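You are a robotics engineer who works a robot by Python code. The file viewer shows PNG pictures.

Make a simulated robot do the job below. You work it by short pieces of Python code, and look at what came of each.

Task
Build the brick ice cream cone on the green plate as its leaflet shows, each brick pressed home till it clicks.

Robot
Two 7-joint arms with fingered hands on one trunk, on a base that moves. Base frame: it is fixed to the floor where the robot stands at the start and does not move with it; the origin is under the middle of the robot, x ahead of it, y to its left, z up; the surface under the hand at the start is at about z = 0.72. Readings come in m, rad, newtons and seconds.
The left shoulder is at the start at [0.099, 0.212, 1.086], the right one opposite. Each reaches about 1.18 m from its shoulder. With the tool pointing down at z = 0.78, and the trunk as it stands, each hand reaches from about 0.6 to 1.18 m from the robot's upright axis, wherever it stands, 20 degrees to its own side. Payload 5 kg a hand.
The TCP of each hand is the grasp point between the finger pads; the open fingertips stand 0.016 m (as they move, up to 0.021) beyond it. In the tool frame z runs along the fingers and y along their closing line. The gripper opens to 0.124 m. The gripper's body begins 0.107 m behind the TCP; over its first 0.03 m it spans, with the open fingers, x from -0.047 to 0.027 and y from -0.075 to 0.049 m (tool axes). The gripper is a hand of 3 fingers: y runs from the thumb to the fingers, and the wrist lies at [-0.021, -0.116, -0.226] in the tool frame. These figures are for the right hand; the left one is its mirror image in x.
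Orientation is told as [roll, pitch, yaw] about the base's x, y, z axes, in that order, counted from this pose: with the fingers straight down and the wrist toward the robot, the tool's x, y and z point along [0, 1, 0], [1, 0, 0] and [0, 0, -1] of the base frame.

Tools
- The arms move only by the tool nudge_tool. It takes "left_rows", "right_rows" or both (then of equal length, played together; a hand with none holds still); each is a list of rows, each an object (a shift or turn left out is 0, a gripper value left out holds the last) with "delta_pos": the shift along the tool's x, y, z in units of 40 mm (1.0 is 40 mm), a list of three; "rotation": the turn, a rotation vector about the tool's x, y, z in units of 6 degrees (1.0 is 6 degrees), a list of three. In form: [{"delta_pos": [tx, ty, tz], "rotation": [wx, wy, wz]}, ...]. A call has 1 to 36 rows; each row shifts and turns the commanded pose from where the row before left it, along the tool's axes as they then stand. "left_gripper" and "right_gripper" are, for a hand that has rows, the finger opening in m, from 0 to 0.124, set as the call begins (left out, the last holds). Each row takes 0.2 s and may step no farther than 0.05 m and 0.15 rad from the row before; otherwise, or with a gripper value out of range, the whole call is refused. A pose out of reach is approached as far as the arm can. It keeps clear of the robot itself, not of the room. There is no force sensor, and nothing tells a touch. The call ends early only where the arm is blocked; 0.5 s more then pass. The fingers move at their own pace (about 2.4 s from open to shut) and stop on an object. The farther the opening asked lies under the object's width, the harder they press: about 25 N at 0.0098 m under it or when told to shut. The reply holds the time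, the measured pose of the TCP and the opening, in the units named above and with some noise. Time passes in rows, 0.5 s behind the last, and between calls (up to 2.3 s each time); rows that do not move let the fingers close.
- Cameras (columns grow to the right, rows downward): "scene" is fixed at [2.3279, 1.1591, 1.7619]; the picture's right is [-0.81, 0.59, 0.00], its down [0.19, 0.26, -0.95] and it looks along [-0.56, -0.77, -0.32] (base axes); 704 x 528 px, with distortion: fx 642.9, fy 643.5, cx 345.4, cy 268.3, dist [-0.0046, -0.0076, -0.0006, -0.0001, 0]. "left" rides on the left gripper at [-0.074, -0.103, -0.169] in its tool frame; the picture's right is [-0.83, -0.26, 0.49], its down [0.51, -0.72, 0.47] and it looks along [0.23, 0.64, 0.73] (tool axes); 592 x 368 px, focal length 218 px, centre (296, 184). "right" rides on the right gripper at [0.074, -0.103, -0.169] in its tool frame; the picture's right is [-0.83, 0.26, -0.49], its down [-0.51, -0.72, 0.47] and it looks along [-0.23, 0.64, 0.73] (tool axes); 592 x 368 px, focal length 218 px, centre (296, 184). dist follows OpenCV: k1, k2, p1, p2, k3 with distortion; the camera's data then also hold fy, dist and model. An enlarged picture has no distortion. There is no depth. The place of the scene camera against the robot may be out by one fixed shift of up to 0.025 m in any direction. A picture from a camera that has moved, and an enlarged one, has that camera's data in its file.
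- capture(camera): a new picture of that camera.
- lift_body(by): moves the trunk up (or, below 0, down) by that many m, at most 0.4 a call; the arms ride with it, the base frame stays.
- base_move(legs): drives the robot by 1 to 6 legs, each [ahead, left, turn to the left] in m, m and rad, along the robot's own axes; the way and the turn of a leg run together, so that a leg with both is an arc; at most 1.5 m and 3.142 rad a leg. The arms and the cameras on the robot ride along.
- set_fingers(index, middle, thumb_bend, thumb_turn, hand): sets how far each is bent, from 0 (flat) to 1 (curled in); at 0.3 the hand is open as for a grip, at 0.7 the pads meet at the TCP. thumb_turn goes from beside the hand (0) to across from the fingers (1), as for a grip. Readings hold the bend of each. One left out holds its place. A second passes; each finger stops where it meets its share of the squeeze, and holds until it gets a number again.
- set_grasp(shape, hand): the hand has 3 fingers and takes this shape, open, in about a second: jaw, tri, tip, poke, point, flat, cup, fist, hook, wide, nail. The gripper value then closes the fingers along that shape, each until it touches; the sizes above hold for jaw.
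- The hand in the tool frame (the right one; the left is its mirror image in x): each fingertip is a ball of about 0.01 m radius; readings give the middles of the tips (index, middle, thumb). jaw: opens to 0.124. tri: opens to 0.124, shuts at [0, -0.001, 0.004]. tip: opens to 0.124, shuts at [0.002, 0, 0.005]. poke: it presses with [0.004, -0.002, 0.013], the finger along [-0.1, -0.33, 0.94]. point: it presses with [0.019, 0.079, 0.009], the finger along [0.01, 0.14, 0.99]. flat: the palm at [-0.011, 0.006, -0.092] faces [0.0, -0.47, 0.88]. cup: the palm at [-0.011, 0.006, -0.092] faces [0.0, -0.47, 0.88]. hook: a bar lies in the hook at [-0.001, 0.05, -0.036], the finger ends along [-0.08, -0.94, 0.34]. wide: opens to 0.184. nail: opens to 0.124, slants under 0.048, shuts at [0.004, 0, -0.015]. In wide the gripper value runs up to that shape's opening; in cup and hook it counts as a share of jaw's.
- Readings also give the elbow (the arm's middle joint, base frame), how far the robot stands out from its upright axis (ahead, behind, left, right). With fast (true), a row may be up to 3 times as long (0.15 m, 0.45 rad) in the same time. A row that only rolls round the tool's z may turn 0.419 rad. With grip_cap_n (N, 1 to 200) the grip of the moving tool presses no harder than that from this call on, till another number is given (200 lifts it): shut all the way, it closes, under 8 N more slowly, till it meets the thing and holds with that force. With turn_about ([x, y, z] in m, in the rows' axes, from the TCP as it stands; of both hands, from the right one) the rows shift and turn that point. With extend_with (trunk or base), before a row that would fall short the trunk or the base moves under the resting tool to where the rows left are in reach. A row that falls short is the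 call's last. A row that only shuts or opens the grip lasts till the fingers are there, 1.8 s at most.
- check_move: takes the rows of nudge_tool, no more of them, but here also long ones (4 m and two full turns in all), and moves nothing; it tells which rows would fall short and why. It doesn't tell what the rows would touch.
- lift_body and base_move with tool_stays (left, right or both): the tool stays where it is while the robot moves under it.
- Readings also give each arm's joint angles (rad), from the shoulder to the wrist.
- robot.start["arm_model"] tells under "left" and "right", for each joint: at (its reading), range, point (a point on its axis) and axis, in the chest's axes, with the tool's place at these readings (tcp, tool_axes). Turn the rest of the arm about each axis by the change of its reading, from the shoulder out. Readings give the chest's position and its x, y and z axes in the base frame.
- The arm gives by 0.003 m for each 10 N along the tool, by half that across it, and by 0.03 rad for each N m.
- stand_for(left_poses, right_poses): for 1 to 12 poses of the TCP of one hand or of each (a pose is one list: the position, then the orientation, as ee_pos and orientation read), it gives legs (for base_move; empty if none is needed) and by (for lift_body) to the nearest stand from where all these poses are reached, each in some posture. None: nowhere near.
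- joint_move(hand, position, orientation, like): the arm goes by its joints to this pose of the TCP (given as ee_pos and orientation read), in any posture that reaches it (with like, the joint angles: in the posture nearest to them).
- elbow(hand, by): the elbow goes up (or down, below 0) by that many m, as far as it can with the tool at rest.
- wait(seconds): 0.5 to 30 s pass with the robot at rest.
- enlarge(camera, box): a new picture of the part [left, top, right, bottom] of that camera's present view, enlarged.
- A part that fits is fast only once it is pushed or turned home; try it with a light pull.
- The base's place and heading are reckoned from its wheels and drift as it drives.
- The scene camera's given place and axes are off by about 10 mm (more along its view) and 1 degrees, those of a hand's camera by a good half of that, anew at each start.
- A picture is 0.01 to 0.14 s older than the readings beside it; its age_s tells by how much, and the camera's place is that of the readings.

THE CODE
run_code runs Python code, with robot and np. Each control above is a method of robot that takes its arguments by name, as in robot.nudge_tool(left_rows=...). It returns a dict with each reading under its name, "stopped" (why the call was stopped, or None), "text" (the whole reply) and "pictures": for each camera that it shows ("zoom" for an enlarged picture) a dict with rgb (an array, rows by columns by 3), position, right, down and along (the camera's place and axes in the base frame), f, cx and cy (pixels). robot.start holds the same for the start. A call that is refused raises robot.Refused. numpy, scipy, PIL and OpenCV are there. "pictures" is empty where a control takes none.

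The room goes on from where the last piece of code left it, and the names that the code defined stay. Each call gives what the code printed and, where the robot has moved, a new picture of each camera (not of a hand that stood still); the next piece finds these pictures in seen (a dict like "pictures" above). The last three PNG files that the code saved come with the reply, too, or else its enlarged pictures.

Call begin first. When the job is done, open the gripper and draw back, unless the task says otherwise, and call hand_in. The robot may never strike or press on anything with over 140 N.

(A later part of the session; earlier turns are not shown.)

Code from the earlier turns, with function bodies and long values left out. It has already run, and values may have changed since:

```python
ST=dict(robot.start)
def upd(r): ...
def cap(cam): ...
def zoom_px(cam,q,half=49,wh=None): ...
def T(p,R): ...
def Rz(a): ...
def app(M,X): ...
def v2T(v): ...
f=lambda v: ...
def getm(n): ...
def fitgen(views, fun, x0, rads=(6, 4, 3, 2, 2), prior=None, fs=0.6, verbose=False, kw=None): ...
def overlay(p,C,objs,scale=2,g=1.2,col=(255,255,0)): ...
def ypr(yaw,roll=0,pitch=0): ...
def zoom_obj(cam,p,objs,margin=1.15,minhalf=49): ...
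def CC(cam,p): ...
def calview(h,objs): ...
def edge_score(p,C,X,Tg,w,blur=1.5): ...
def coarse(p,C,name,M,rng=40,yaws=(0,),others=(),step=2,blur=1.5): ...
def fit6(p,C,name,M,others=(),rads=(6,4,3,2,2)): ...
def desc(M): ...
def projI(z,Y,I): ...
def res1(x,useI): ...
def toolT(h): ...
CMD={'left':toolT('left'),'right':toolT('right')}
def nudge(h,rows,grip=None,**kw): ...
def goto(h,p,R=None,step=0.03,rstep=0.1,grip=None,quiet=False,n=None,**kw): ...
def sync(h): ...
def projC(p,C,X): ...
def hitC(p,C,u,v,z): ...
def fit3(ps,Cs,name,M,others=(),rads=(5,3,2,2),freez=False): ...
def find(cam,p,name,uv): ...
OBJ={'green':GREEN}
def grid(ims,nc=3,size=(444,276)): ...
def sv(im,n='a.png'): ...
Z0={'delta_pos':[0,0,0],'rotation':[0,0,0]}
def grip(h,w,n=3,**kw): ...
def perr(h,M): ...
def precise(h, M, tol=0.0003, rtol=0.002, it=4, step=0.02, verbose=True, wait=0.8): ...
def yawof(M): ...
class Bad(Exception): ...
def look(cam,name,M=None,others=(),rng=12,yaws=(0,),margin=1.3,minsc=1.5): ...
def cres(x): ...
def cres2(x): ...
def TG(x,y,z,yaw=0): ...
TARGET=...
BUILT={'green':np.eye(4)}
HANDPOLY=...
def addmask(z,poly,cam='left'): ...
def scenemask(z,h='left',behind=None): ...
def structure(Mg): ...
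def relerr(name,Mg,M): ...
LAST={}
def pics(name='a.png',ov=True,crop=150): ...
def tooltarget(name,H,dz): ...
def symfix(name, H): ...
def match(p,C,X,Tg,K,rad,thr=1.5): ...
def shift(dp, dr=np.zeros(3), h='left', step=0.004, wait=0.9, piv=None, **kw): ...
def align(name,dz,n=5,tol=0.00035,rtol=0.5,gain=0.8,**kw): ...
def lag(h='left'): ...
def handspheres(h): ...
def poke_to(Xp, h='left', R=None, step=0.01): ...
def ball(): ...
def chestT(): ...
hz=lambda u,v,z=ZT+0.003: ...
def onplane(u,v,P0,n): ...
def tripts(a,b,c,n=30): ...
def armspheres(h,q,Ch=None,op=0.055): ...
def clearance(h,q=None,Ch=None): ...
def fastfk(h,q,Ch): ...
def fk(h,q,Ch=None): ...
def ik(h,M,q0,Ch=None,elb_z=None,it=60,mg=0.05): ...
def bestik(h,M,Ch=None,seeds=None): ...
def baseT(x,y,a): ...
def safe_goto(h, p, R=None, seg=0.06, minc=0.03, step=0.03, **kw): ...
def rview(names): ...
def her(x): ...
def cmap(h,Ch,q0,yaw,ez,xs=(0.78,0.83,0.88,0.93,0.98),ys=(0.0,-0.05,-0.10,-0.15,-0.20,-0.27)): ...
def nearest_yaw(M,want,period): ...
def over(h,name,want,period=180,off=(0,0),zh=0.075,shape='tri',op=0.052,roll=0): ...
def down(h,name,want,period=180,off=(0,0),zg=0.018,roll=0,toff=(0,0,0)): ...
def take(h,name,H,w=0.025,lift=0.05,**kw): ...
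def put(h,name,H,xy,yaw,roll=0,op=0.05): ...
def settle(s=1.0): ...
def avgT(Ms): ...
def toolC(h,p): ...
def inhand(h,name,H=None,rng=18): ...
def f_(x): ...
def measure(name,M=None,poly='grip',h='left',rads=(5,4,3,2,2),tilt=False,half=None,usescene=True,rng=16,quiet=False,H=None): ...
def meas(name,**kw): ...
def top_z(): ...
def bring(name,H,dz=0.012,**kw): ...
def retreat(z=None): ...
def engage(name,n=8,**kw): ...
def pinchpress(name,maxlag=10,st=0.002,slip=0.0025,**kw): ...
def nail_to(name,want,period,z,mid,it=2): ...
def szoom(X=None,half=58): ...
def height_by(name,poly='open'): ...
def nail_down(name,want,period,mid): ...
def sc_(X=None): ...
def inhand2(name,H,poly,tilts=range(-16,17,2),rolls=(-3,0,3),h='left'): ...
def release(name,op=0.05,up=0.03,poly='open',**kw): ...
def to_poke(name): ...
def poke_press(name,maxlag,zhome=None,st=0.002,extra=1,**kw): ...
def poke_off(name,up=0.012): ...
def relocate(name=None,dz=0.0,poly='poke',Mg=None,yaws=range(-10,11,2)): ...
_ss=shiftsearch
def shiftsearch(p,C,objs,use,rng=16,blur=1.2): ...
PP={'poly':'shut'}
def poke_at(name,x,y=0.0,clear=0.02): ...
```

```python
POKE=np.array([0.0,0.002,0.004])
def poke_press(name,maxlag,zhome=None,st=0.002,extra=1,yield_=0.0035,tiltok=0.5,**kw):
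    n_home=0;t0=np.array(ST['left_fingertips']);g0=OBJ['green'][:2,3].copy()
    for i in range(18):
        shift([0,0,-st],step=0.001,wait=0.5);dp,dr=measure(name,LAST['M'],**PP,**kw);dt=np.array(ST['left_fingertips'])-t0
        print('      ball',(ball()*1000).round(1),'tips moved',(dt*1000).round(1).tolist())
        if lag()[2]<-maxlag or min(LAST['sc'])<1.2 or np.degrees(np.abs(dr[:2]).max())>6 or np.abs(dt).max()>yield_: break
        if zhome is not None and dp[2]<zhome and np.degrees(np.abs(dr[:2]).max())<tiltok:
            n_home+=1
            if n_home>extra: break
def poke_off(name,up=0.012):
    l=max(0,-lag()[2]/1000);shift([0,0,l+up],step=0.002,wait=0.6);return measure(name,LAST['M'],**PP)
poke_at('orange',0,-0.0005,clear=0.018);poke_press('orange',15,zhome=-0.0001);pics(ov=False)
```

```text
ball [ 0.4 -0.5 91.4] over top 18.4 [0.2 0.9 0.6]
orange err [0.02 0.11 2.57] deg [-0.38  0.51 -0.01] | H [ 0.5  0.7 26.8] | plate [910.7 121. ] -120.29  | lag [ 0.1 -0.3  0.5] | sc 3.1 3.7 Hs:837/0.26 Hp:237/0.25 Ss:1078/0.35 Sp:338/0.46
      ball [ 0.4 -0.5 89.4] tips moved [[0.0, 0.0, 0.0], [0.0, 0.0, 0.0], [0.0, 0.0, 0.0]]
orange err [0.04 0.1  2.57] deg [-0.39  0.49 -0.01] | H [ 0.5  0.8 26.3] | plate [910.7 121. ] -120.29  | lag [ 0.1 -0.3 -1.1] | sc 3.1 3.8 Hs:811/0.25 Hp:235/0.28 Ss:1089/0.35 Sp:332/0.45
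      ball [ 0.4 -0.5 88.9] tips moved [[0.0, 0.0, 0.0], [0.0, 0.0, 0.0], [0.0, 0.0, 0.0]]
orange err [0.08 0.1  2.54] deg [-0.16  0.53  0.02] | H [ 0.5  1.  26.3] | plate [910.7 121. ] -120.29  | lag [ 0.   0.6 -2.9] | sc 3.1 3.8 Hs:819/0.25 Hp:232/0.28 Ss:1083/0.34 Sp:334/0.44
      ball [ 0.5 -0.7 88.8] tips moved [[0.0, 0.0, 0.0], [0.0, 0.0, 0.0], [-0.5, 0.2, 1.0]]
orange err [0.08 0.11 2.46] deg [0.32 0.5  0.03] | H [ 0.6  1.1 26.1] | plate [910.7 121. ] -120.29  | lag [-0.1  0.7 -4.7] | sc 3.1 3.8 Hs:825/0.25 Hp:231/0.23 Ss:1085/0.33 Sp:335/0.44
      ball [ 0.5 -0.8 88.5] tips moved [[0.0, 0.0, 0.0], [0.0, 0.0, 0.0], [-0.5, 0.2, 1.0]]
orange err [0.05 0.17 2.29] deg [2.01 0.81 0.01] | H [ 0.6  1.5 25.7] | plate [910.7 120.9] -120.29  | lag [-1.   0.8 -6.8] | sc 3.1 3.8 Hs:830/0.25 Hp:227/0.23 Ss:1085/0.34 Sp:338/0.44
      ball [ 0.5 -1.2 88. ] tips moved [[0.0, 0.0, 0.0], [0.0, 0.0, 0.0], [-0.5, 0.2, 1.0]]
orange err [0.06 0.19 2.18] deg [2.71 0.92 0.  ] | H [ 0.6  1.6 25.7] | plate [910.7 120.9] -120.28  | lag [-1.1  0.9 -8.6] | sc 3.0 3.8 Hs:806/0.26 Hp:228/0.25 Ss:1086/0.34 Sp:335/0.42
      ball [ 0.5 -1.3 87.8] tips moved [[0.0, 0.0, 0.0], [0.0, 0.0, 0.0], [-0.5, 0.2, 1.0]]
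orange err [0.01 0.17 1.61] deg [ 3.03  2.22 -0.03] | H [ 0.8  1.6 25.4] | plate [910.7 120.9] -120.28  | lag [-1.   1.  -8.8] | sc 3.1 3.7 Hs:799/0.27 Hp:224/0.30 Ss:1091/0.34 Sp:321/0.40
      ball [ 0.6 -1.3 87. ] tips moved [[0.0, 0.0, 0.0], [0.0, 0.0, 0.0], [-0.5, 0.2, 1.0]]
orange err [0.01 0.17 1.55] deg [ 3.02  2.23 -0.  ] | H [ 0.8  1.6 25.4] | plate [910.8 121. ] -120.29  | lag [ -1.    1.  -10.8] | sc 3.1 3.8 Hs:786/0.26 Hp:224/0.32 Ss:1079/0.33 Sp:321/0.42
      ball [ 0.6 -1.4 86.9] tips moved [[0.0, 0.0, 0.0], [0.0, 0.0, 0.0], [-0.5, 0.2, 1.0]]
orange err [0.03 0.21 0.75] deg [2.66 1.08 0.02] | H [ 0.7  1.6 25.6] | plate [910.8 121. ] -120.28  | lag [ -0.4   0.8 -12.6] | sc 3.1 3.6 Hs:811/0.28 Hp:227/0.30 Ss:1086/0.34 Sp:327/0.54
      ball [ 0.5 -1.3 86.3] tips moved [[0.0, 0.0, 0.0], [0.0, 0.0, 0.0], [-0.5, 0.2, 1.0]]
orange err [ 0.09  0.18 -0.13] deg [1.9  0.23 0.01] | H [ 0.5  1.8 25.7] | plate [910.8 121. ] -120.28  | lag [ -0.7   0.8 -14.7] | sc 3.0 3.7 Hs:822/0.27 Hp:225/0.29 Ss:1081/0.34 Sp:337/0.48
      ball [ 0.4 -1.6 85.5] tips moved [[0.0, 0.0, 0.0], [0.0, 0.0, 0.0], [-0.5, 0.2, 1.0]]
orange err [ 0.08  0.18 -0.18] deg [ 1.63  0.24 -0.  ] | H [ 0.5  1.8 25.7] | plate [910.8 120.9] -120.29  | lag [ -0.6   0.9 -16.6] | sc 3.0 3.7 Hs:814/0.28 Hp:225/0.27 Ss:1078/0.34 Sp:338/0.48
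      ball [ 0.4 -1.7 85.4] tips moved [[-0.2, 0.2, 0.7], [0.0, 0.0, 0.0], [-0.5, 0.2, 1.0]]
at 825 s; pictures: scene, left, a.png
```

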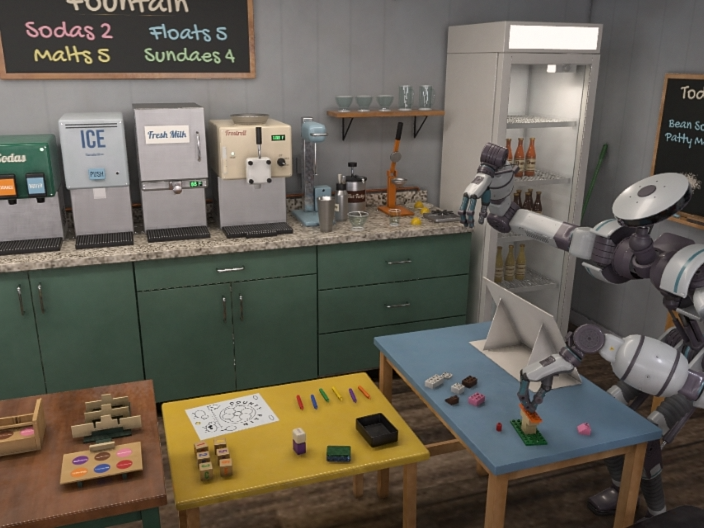

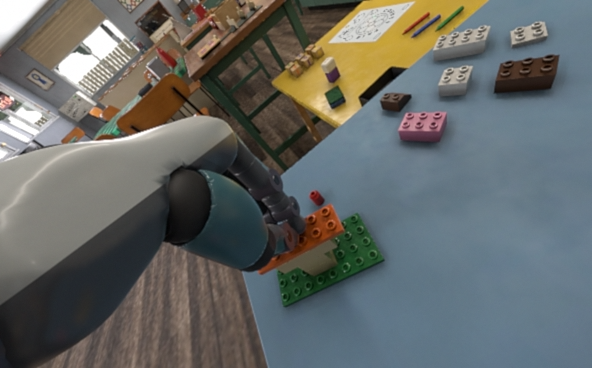

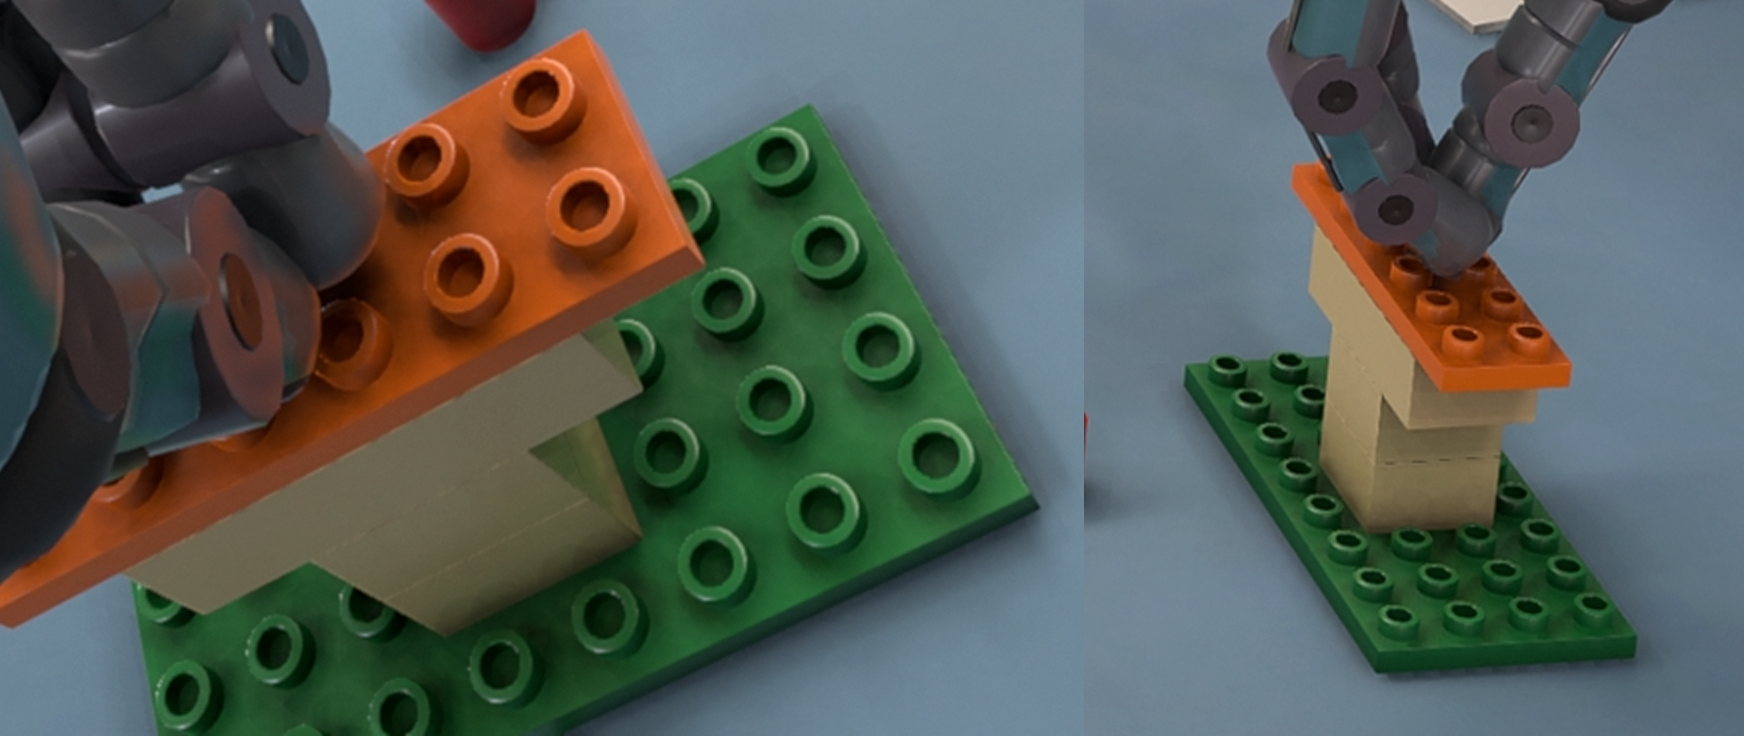

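```python
poke_off('orange',0.006)
POKE=np.array([0.0,-0.001,0.004])
poke_at('orange',0,0.0015,clear=0.0185);poke_press('orange',15,zhome=-0.0002,st=0.0025);poke_off('orange',0.03);pics(ov=False)
```

```text
orange err [ 0.02  0.2  -0.19] deg [ 1.43  0.22 -0.07] | H [ 0.5  1.4 32.5] | plate [910.7 120.9] -120.28  | lag [ 0.3  0.6 -1.7] | sc 3.1 3.7 Hs:806/0.26 Hp:267/0.29 Ss:1079/0.34 Sp:422/0.41
   ball [-0.7  1.4 88.7] over top 18.3 [1.7 2.5 0.3]
orange err [ 0.1   0.12 -0.13] deg [ 1.42  0.05 -0.12] | H [-0.6 -4.1 26.6] | plate [910.7 120.9] -120.29  | lag [ 1.2  1.4 -0.6] | sc 3.1 3.6 Hs:822/0.28 Hp:285/0.31 Ss:1083/0.35 Sp:323/0.43
      ball [-0.7  1.4 86.7] tips moved [[0.0, 0.0, 0.0], [0.0, 0.0, 0.0], [0.0, 0.0, 0.0]]
orange err [ 0.05  0.17 -0.19] deg [ 1.39  0.2  -0.04] | H [-0.6 -4.1 25.4] | plate [910.7 120.9] -120.28  | lag [ 0.5  1.  -1.6] | sc 3.0 3.6 Hs:832/0.27 Hp:277/0.30 Ss:1088/0.34 Sp:313/0.42
      ball [-0.6  1.5 85.3] tips moved [[0.0, 0.0, 0.0], [0.0, 0.0, 0.0], [0.0, 0.0, 0.0]]
orange err [ 0.02  0.17 -0.2 ] deg [ 1.32  0.24 -0.02] | H [-0.2 -4.2 25.1] | plate [910.7 120.9] -120.29  | lag [ 0.   1.1 -3.9] | sc 2.9 3.5 Hs:818/0.29 Hp:275/0.30 Ss:1087/0.33 Sp:311/0.42
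      ball [-0.3  1.5 85.1] tips moved [[0.0, 0.0, 0.0], [0.0, 0.0, 0.0], [0.0, 0.0, 0.0]]
orange err [ 0.01  0.18 -0.3 ] deg [ 0.8   0.34 -0.02] | H [-0.1 -4.4 24.9] | plate [910.7 120.9] -120.28  | lag [ 1.8  1.7 -6. ] | sc 3.1 3.7 Hs:807/0.29 Hp:277/0.30 Ss:1082/0.33 Sp:306/0.47
      ball [-0.2  1.7 84.8] tips moved [[0.0, 0.0, 0.0], [0.0, 0.0, 0.0], [0.0, 0.0, 0.0]]
orange err [ 0.01  0.18 -0.35] deg [ 0.41  0.46 -0.02] | H [ 0.  -4.6 24.6] | plate [910.6 120.8] -120.28  | lag [ 1.7  1.7 -8.3] | sc 2.9 3.7 Hs:795/0.27 Hp:272/0.28 Ss:1073/0.32 Sp:301/0.50
      ball [-0.1  1.9 84.5] tips moved [[0.0, 0.0, 0.0], [0.0, 0.0, 0.0], [0.0, 0.0, 0.0]]
orange err [ 0.02  0.17 -0.38] deg [0.33 0.42 0.01] | H [ 0.  -4.8 24.5] | plate [910.6 120.8] -120.28  | lag [  1.6   1.6 -10.6] | sc 2.9 3.7 Hs:809/0.27 Hp:271/0.27 Ss:1071/0.33 Sp:305/0.50
      ball [-0.1  2.  84.4] tips moved [[-0.1, -1.0, -1.0], [0.0, 0.0, 0.0], [0.0, 0.0, 0.0]]
orange err [ 0.09  0.04 -0.37] deg [0.02 0.18 0.05] | H [ 0.1 -6.2 54.7] | plate [909.8 120.7] -120.3  | lag [ 0.6  3.1 -0.3] | sc 3.0 3.6 Hs:797/0.28 Hp:455/0.28 Ss:1080/0.33 Sp:563/0.39
at 845 s; pictures: scene, left, a.png
```

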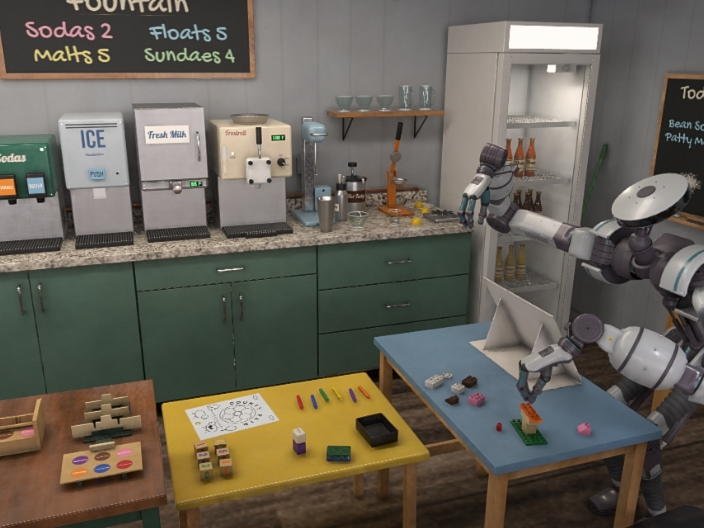

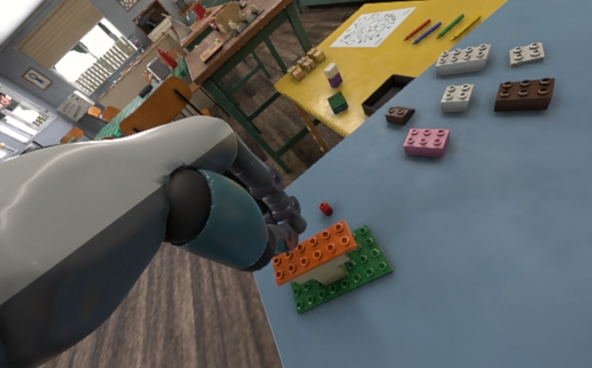

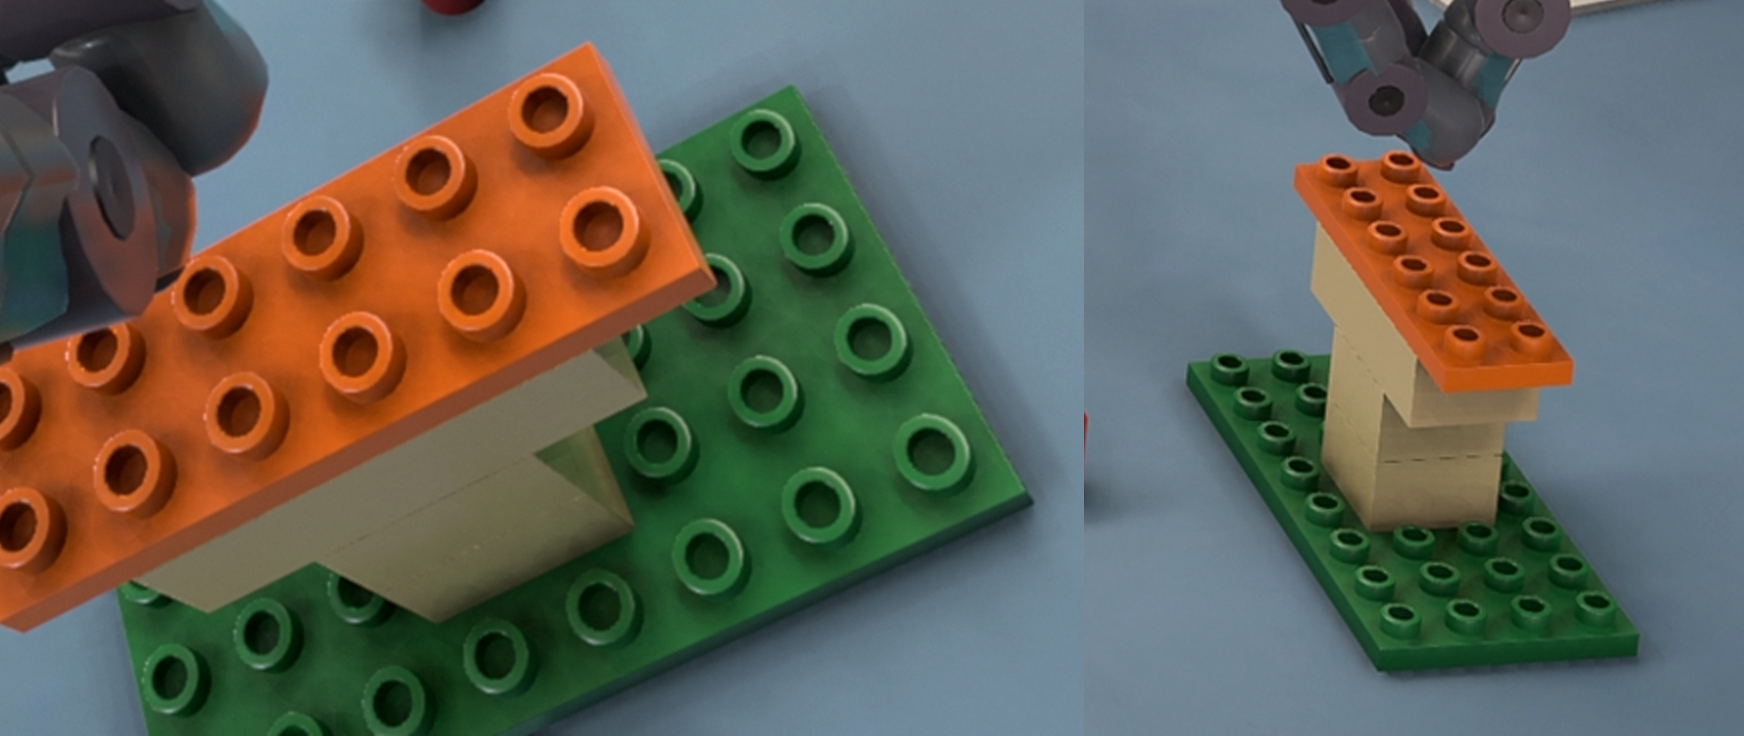

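```python
for n in TARGET: TARGET[n][:3,3]*=[0.997,0.997,0.995]
for n in list(BUILT):
    if n!='green': BUILT[n]=TARGET[n]
BUILT['orange']=TARGET['orange']
retreat();upd(robot.set_grasp(shape='tri',hand='left'))
safe_goto('left',[0.90,-0.04,0.85],ypr(-70))
# the piece's middle is to lie at tool x=+3 mm (the hand's left), so the grip is nearer the column
ims=[over('left','pink23',-80,180,zh=0.08)]
H,i2=down('left','pink23',-80,180,zg=0.018,toff=(0.003,0.001,0));ims+=i2[1:]
H,i2=take('left','pink23',H,w=0.022,lift=0.05);ims+=i2[1:]
sv(grid(ims,3,(592,368)),'b.png')
bring('pink23',H);print(align('pink23',0.0065,tol=0.0005));pics()
```

```text
left at [ 0.8975 -0.0389  0.8507] min clearance 0.114 elbow [0.6767, 0.4392, 0.9175] q [ 1.69  0.69 -0.87  1.76  1.28 -1.32 -0.08]
left at [ 0.8958 -0.0908  0.8002] min clearance 0.116 elbow [0.6844, 0.393, 0.8929] q [ 1.67  0.59 -0.92  1.65  1.31 -1.29 -0.27]
pink23 [896.7  -92.49 720.3 ] [   0.      0.   -170.08] 2.94 294 0.32 0.86 | z-free [896.8 -92.6 720. ] 0.3
pink23 [896.8  -93.17 720.3 ] [   0.      0.   -170.24] 3.2 312 0.36 0.85 | z-free [896.6 -93.  720.7] 0.41
pink23 [896.77 -92.58 720.3 ] [   0.      0.   -170.13] 2.84 275 0.29 0.87 | z-free [896.6 -92.4 720.6] 0.3
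   in tool [ 1.67 -0.06 18.5 ] [179.94   0.11 179.74] {'upper': 0.275, 'fore': 0.166, 'wrist': 0.175, 'hand': 0.19, 'palm': 0.207, 'cam': 0.134, 'fing': 0.204, 'thumb': 0.178}
inhand pink23 [ 1.2  -0.01 17.76] [ 0.13 -0.28 -0.22] sc 3.35 170 0.28 0.89
inhand pink23 [ 1.25  0.01 17.91] [-0.41  0.33 -0.74] sc 3.24 173 0.35 0.86
   opening 0.0269 world [895.57 -93.81 770.19] [   0.28    0.05 -169.17]
left at [ 0.8938 -0.0931  0.8434] min clearance 0.116 elbow [0.6919, 0.3862, 0.9088] q [ 1.71  0.58 -0.89  1.66  1.33 -1.34 -0.25]
left at [0.9176 0.1414 0.8423] min clearance 0.165 elbow [0.5955, 0.5709, 0.936] q [ 1.53  1.   -0.75  1.97  1.02 -1.33  0.5 ]
pink23 err [ 0.62  1.64 24.73] deg [-0.21 -0.13 -0.71] | H [ 1.6  0.2 18.2] | plate [909.6 120.6] -120.33  | lag [0.6 1.5 0.3] | sc 3.2 3.5 Hs:1177/0.21 Hp:171/0.20 Ss:1375/0.40 Sp:227/0.35
pink23 err [-0.34  0.37 11.25] deg [-0.73  1.44  0.33] | H [ 1.4  0.1 18.2] | plate [909.7 120.7] -120.31  | lag [0.3 1.5 1.1] | sc 3.1 3.5 Hs:1095/0.23 Hp:175/0.19 Ss:1227/0.43 Sp:223/0.39
pink23 err [ 0.28 -0.54  6.26] deg [-0.16  0.01  0.31] | H [ 1.4  0.  18.2] | plate [909.7 120.7] -120.29  | lag [-0.1  2.3  0.7] | sc 3.0 3.7 Hs:1058/0.25 Hp:175/0.20 Ss:1155/0.41 Sp:228/0.35
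pink23 err [ 0.34 -0.53  6.24] deg [-0.17  0.01  0.3 ] | H [ 1.4  0.  18.1] | plate [909.7 120.7] -120.3  | lag [-0.4  2.6  0.9] | sc 2.9 3.7 Hs:1059/0.25 Hp:175/0.20 Ss:1154/0.40 Sp:228/0.35
pink23 err [-0.43  0.46  6.25] deg [ 0.33 -0.21 -0.26] | H [ 1.4  0.  18.1] | plate [909.7 120.7] -120.29  | lag [0.4 3.1 2.3] | sc 3.0 3.7 Hs:1054/0.26 Hp:176/0.16 Ss:1143/0.40 Sp:231/0.36
True
at 874 s; pictures: scene, left, b.png, a.png
```

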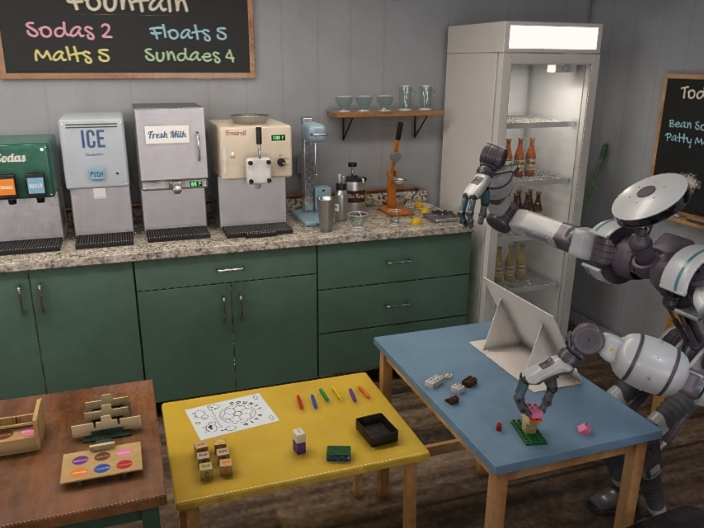

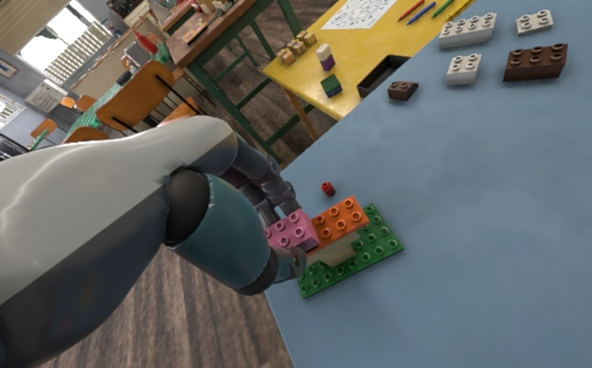

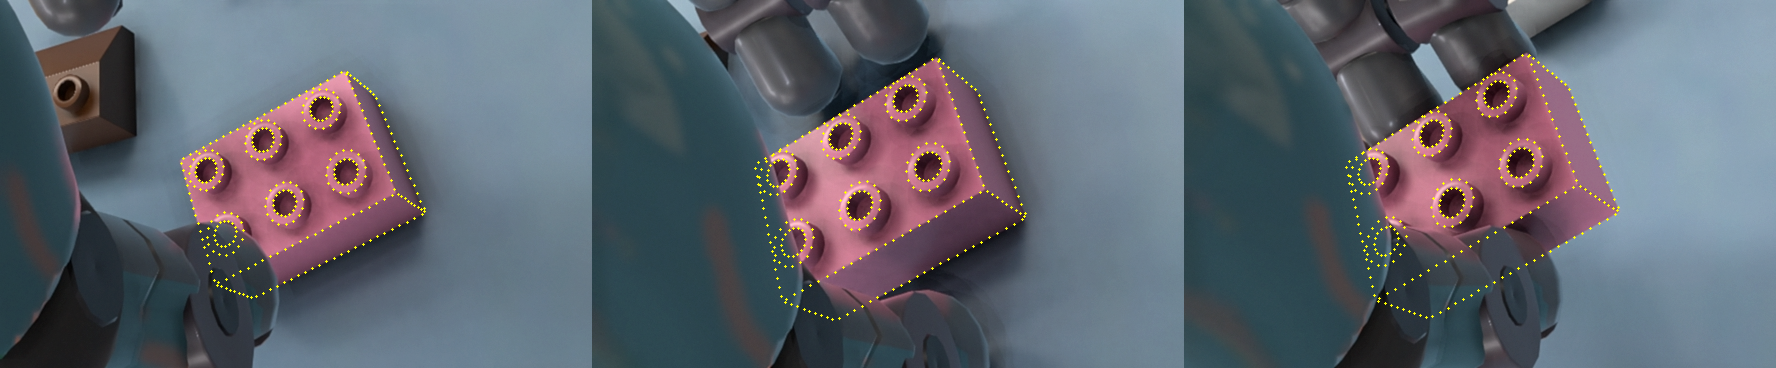

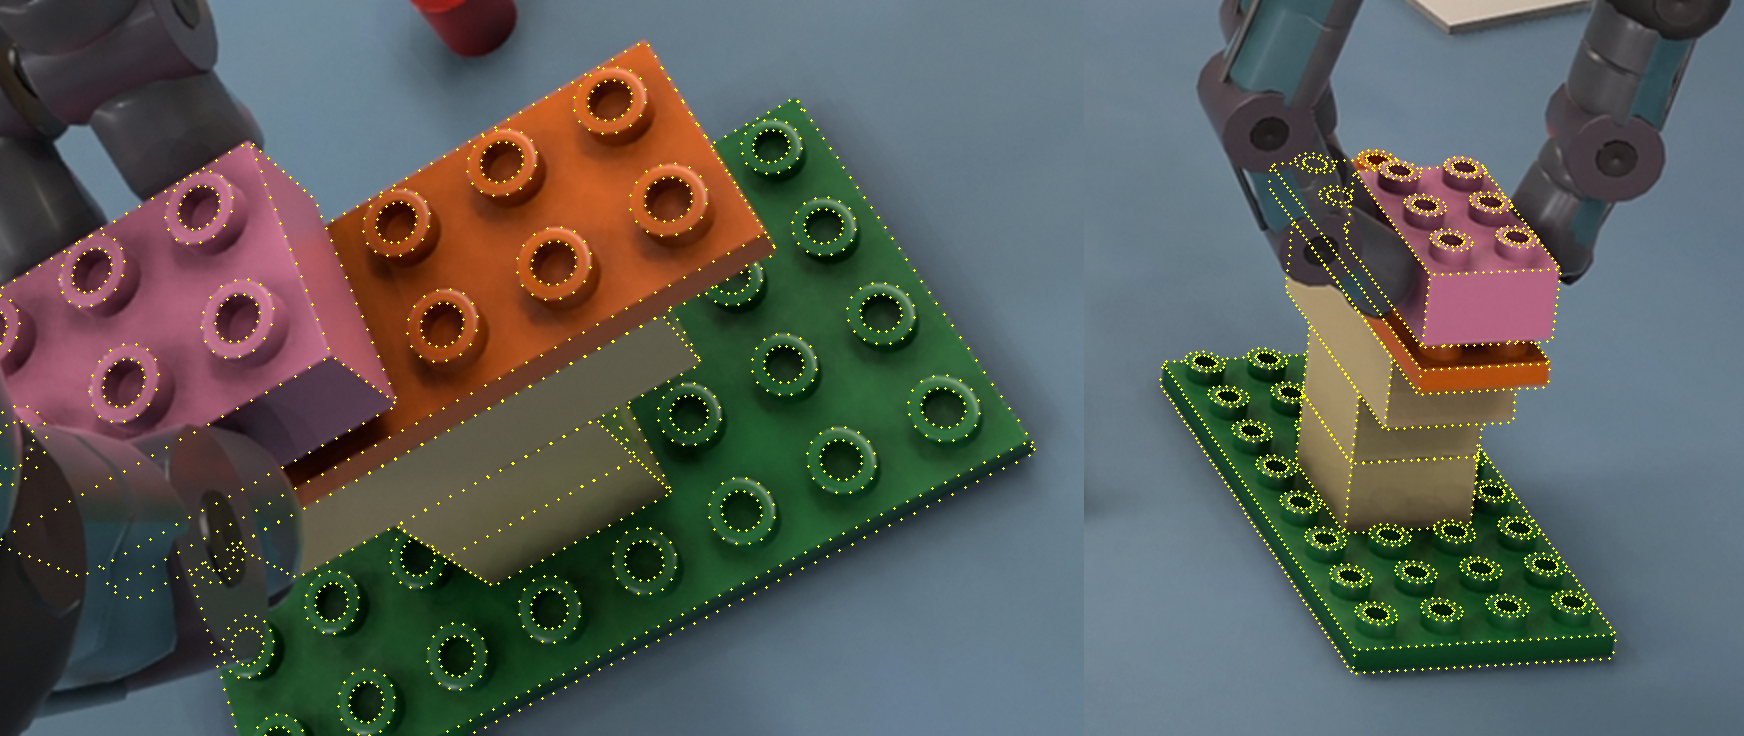

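```python
def groups(gs,piece=None,verbose=True,views=None,Cs=None,rads=(4,3,2,2)):
    # each group of built parts gets its own small shift and turn against the base plate
    Mg=OBJ['green'];views=views or [LAST['z1'],LAST['z2']];C1,C2=Cs or (LAST['C1'],LAST['C2']);piv=T(Mg[:3,3]+[0,0,0.05],np.eye(3));pivi=np.linalg.inv(piv)
    def fun(x):
        Mg2=T(Mg[:3,3]+[x[0],x[1],0],Rz(x[2])@Mg[:3,:3]);C=piv@v2T(x[3:9])@pivi@C1;o=[]
        for n,M in BUILT.items():
            k=[i for i,g in enumerate(gs) if n in g]
            if k: c=T(BUILT[gs[k[0]][0]][:3,3],np.eye(3));M=c@v2T(x[9+6*k[0]:15+6*k[0]])@np.linalg.inv(c)@M
            o.append((n,Mg2@M,True))
        if piece: o.append((piece,LAST['M'],False))
        return [C,C2],[o,o],None
    sg=np.r_[0.003,0.003,0.03,[0.0015]*3,[0.006]*3,([0.002]*3+[0.05]*3)*len(gs)]
    x,info=fitgen(views,fun,np.zeros(len(sg)),rads,prior=lambda x:x/sg*0.7)
    out=[(x[9+6*i:12+6*i]*1000,np.degrees(x[12+6*i:15+6*i])) for i in range(len(gs))]
    if verbose:
        for g,(a,b) in zip(gs,out): print('        group',g[0],a.round(2),b.round(2))
    return out
def pinchpress(name,maxlag=10,st=0.002,slip=0.0025,watch=None,zhome=0.00012,**kw):
    h0=LAST['H'][2,3]
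    for i in range(16):
        shift([0,0,-st],step=0.001,wait=0.5);dp,dr=meas(name,**kw)
        if watch:
            a,b=groups([watch],name)[0]
            if np.abs(b[:2]).max()>1.0: print('joint below opens');return False
        if lag()[2]<-maxlag or LAST['H'][2,3]<h0-slip or min(LAST['sc'])<1.2: return False
        if dp[2]<zhome and np.degrees(np.abs(dr[:2]).max())<0.45 and lag()[2]<-7: return True
LAST['lag0']=lag()[2]
if engage('pink23'): print(pinchpress('pink23',12,watch=['orange','tan24']))
pics(ov=False)
```

```text
pink23 err [-0.5   0.41  5.29] deg [ 0.68 -0.55 -0.84] | H [ 1.5 -0.1 17.7] | plate [909.7 120.7] -120.28  | lag [-0.1  3.1  0.4] | sc 3.3 3.7 Hs:1057/0.26 Hp:171/0.19 Ss:1144/0.41 Sp:237/0.36
pink23 err [-0.22  0.1   3.65] deg [ 0.6  -0.16  0.03] | H [ 1.5 -0.1 17.6] | plate [909.1 120.3] -121.23  | lag [-0.8  1.6  1.4] | sc 2.6 3.8 Hs:1034/0.28 Hp:173/0.17 Ss:1135/0.40 Sp:233/0.36
pink23 err [-0.21  0.12  3.36] deg [0.52 0.02 0.04] | H [ 1.6 -0.1 17.4] | plate [909.1 120.3] -121.23  | lag [-0.4  1.6 -0.6] | sc 3.1 3.7 Hs:1039/0.28 Hp:170/0.15 Ss:1136/0.39 Sp:233/0.33
        group orange [-0.02  0.12  0.29] [-0.37  0.28  0.19]
pink23 err [-0.21  0.09  3.25] deg [0.38 0.14 0.04] | H [ 1.6 -0.2 17.2] | plate [909.1 120.3] -121.24  | lag [-0.4  1.6 -2.3] | sc 3.1 3.8 Hs:1047/0.28 Hp:169/0.16 Ss:1128/0.40 Sp:232/0.36
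        group orange [-0.04  0.12  0.3 ] [-0.43  0.26  0.2 ]
pink23 err [-0.23  0.12  3.03] deg [0.5  0.23 0.1 ] | H [ 1.6 -0.1 17. ] | plate [909.1 120.3] -121.24  | lag [-1.3  2.5 -3.7] | sc 3.1 3.7 Hs:1059/0.28 Hp:171/0.17 Ss:1126/0.39 Sp:222/0.35
        group orange [-0.06  0.13  0.31] [-0.42  0.17  0.2 ]
pink23 err [-0.21  0.13  2.79] deg [0.54 0.39 0.12] | H [ 1.7 -0.2 16.7] | plate [909.2 120.3] -121.23  | lag [-1.4  2.5 -5.2] | sc 3.2 3.8 Hs:1047/0.27 Hp:170/0.16 Ss:1122/0.38 Sp:228/0.33
        group orange [-0.04  0.12  0.27] [-0.37  0.16  0.2 ]
pink23 err [-0.21  0.11  2.66] deg [0.59 0.56 0.11] | H [ 1.7 -0.3 16.5] | plate [909.2 120.3] -121.23  | lag [-1.4  2.1 -7.9] | sc 3.2 3.8 Hs:1055/0.29 Hp:169/0.14 Ss:1128/0.38 Sp:222/0.38
        group orange [-0.07  0.13  0.28] [-0.38  0.14  0.2 ]
pink23 err [-0.3   0.16  0.76] deg [0.88 1.22 0.15] | H [ 1.7 -0.2 16.6] | plate [909.2 120.3] -121.24  | lag [-0.8  2.5 -7.8] | sc 3.2 3.8 Hs:1045/0.28 Hp:170/0.18 Ss:1114/0.35 Sp:214/0.33
        group orange [-0.18  0.18  0.24] [-0.4  -0.02  0.21]
pink23 err [-0.24  0.13 -0.14] deg [ 0.31 -0.01  0.15] | H [ 1.4 -0.3 16.4] | plate [909.2 120.3] -121.22  | lag [ 0.7  2.5 -7.6] | sc 3.2 3.8 Hs:1047/0.29 Hp:169/0.15 Ss:1124/0.36 Sp:223/0.31
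        group orange [-0.09  0.1   0.24] [-0.25  0.08  0.25]
True
at 885 s; pictures: scene, left, a.png
```

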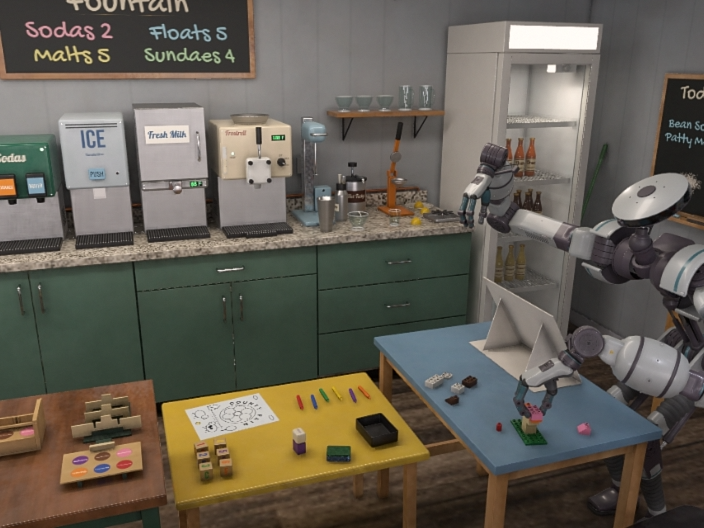

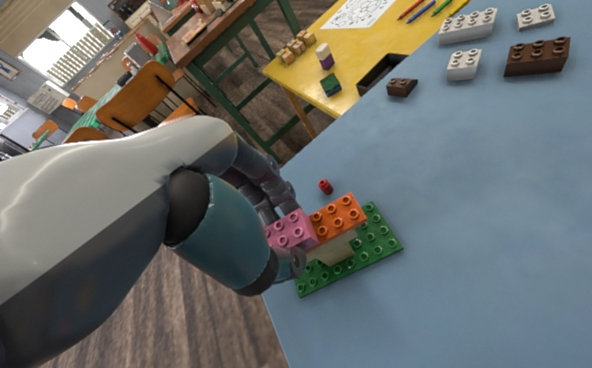

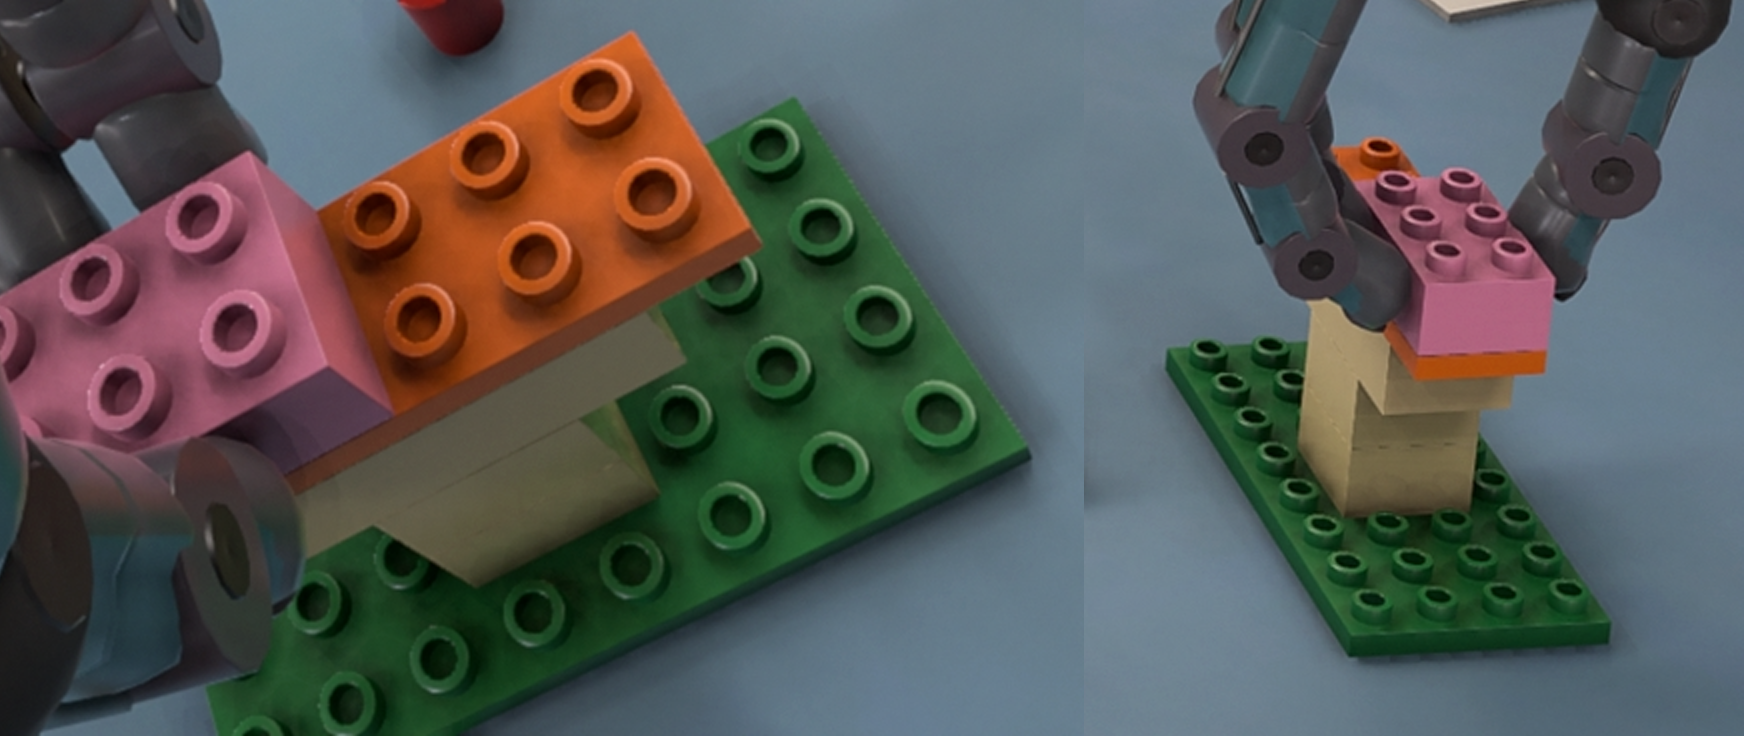

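```python
shift([0,0,-0.0015],step=0.001,wait=0.5);meas('pink23')
release('pink23');BUILT['pink23']=TARGET['pink23'];retreat()
def align(name,dz,n=5,tol=0.00035,rtol=0.5,gain=0.7,off=(0,0),**kw):
    dp,dr=LAST['dp'],LAST['dr']
    for i in range(n+1):
        e=dp-[off[0],off[1],dz]
        if np.abs(e[:2]).max()<tol and abs(e[2])<0.0008 and np.degrees(np.abs(dr).max())<rtol: return True
        if i==n: return False
        g=np.array([gain,gain,1 if abs(e[2])>0.002 else gain])
        shift(-e*g,-dr*gain);dp,dr=meas(name,**kw)
        if min(LAST['sc'])<1.2: raise Bad('poor fit')
def bring2(name,H,off,**kw):
    H=symfix(name,H);tt=lambda dz: OBJ['green']@T([off[0],off[1],dz],np.eye(3))@TARGET[name]@np.linalg.inv(H)
    Tt=tt(0.034);zs=max(top_z()+0.025+H[2,3],Tt[2,3]);p=CMD['left'][:3,3]
    if p[2]<zs-0.002: safe_goto('left',[p[0],p[1],zs])
    safe_goto('left',[Tt[0,3],Tt[1,3],zs],Tt[:3,:3]);settle(0.6)
    precise('left',Tt,it=1,step=0.01,verbose=False);measure(name,H=H,**kw)
    return align(name,0.024,n=3,tol=0.0008,rtol=0.8,off=off,**kw)
safe_goto('left',[0.86,-0.08,0.87],ypr(-70))
ims=[over('left','brown23',-79,180,zh=0.08)]
H,i2=down('left','brown23',-79,180,zg=0.018,toff=(-0.001,0.001,0));ims+=i2[1:]
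H,i2=take('left','brown23',H,w=0.022,lift=0.05);ims+=i2[1:]
sv(grid(ims,3,(592,368)),'b.png')
print(bring2('brown23',H,(0.002,0)));pics()
```

```text
pink23 err [-0.26  0.17 -0.18] deg [ 0.31 -0.01  0.15] | H [ 1.4 -0.3 16.2] | plate [909.2 120.3] -121.22  | lag [ 0.7  2.5 -8.8] | sc 3.1 3.8 Hs:1050/0.30 Hp:165/0.16 Ss:1113/0.37 Sp:223/0.30
pink23 err [-0.26  0.18 -0.05] deg [0.39 0.12 0.19] | H [ 2.1 -0.2 44.1] | plate [909.1 120.3] -121.25  | lag [0.4 2.3 0.4] | sc 3.4 3.9 Hs:1037/0.28 Hp:282/0.21 Ss:1227/0.39 Sp:300/0.40
left at [ 0.8586 -0.0802  0.868 ] min clearance 0.077 elbow [0.6876, 0.4109, 0.915] q [ 1.71  0.63 -0.88  1.83  1.22 -1.37  0.05]
left at [ 0.8277 -0.1844  0.8003] min clearance 0.065 elbow [0.6922, 0.3288, 0.8833] q [ 1.68  0.45 -0.98  1.72  1.16 -1.3  -0.06]
brown23 [ 828.64 -187.77  720.3 ] [   0.     0.  -169.1] 2.71 299 0.41 0.83 | z-free [ 828.8 -187.9  719.9] 0.36
brown23 [ 829.91 -187.88  720.3 ] [   0.     0.  -169.1] 2.99 308 0.56 0.66 | z-free [ 830.2 -188.2  719.7] 0.49
brown23 [ 828.34 -187.58  720.3 ] [   0.      0.   -169.04] 3.02 310 0.59 0.63 | z-free [ 829.  -188.2  719.2] 0.31
   in tool [-3.63 -1.15 20.1 ] [ 179.94    0.06 -179.97] {'upper': 0.232, 'fore': 0.088, 'wrist': 0.116, 'hand': 0.131, 'palm': 0.17, 'cam': 0.092, 'fing': 0.171, 'thumb': 0.142}
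inhand brown23 [-2.16  0.33 19.45] [ 0.52  0.41 -0.6 ] sc 2.67 210 0.37 0.84
inhand brown23 [-2.29  0.3  19.21] [-0.75 -0.32  0.1 ] sc 3.34 206 0.38 0.76
   opening 0.0263 world [ 829.47 -188.04  768.88] [   0.23    0.21 -168.54]
left at [ 0.8299 -0.1877  0.8572] min clearance 0.071 elbow [0.7044, 0.3192, 0.9104] q [ 1.75  0.44 -0.96  1.72  1.21 -1.35 -0.03]
left at [0.8932 0.1006 0.857 ] min clearance 0.063 elbow [0.6147, 0.5507, 0.9288] q [ 1.58  0.95 -0.79  2.03  0.99 -1.4   0.59]
brown23 err [ 2.28 -0.43 33.44] deg [ 0.43 -0.19 -0.78] | H [-2.2  0.3 19.1] | plate [909.2 120.4] -121.22  | lag [-1.6  3.8 -0.1] | sc 3.2 3.5 Hs:890/0.21 Hp:206/0.28 Ss:1666/0.40 Sp:233/0.49
brown23 err [ 2.82  0.4  24.29] deg [-0.44 -0.03  0.63] | H [-2.5  0.2 18.8] | plate [909.2 120.3] -121.25  | lag [-1.5  2.6 -0. ] | sc 3.0 3.3 Hs:837/0.23 Hp:209/0.26 Ss:1638/0.39 Sp:227/0.50
brown23 err [ 1.28  0.41 23.99] deg [-0.39  1.6   0.72] | H [-2.1  0.1 19.1] | plate [909.2 120.4] -121.25  | lag [-0.6  1.   1.6] | sc 3.2 3.3 Hs:846/0.23 Hp:214/0.26 Ss:1632/0.39 Sp:236/0.48
brown23 err [ 2.   -0.29 23.94] deg [0.08 0.61 0.26] | H [-2.1  0.2 19.1] | plate [909.2 120.3] -121.24  | lag [-0.2  2.9  0.1] | sc 3.1 3.5 Hs:847/0.23 Hp:210/0.25 Ss:1634/0.39 Sp:229/0.50
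True
at 920 s; pictures: scene, left, b.png, a.png
```

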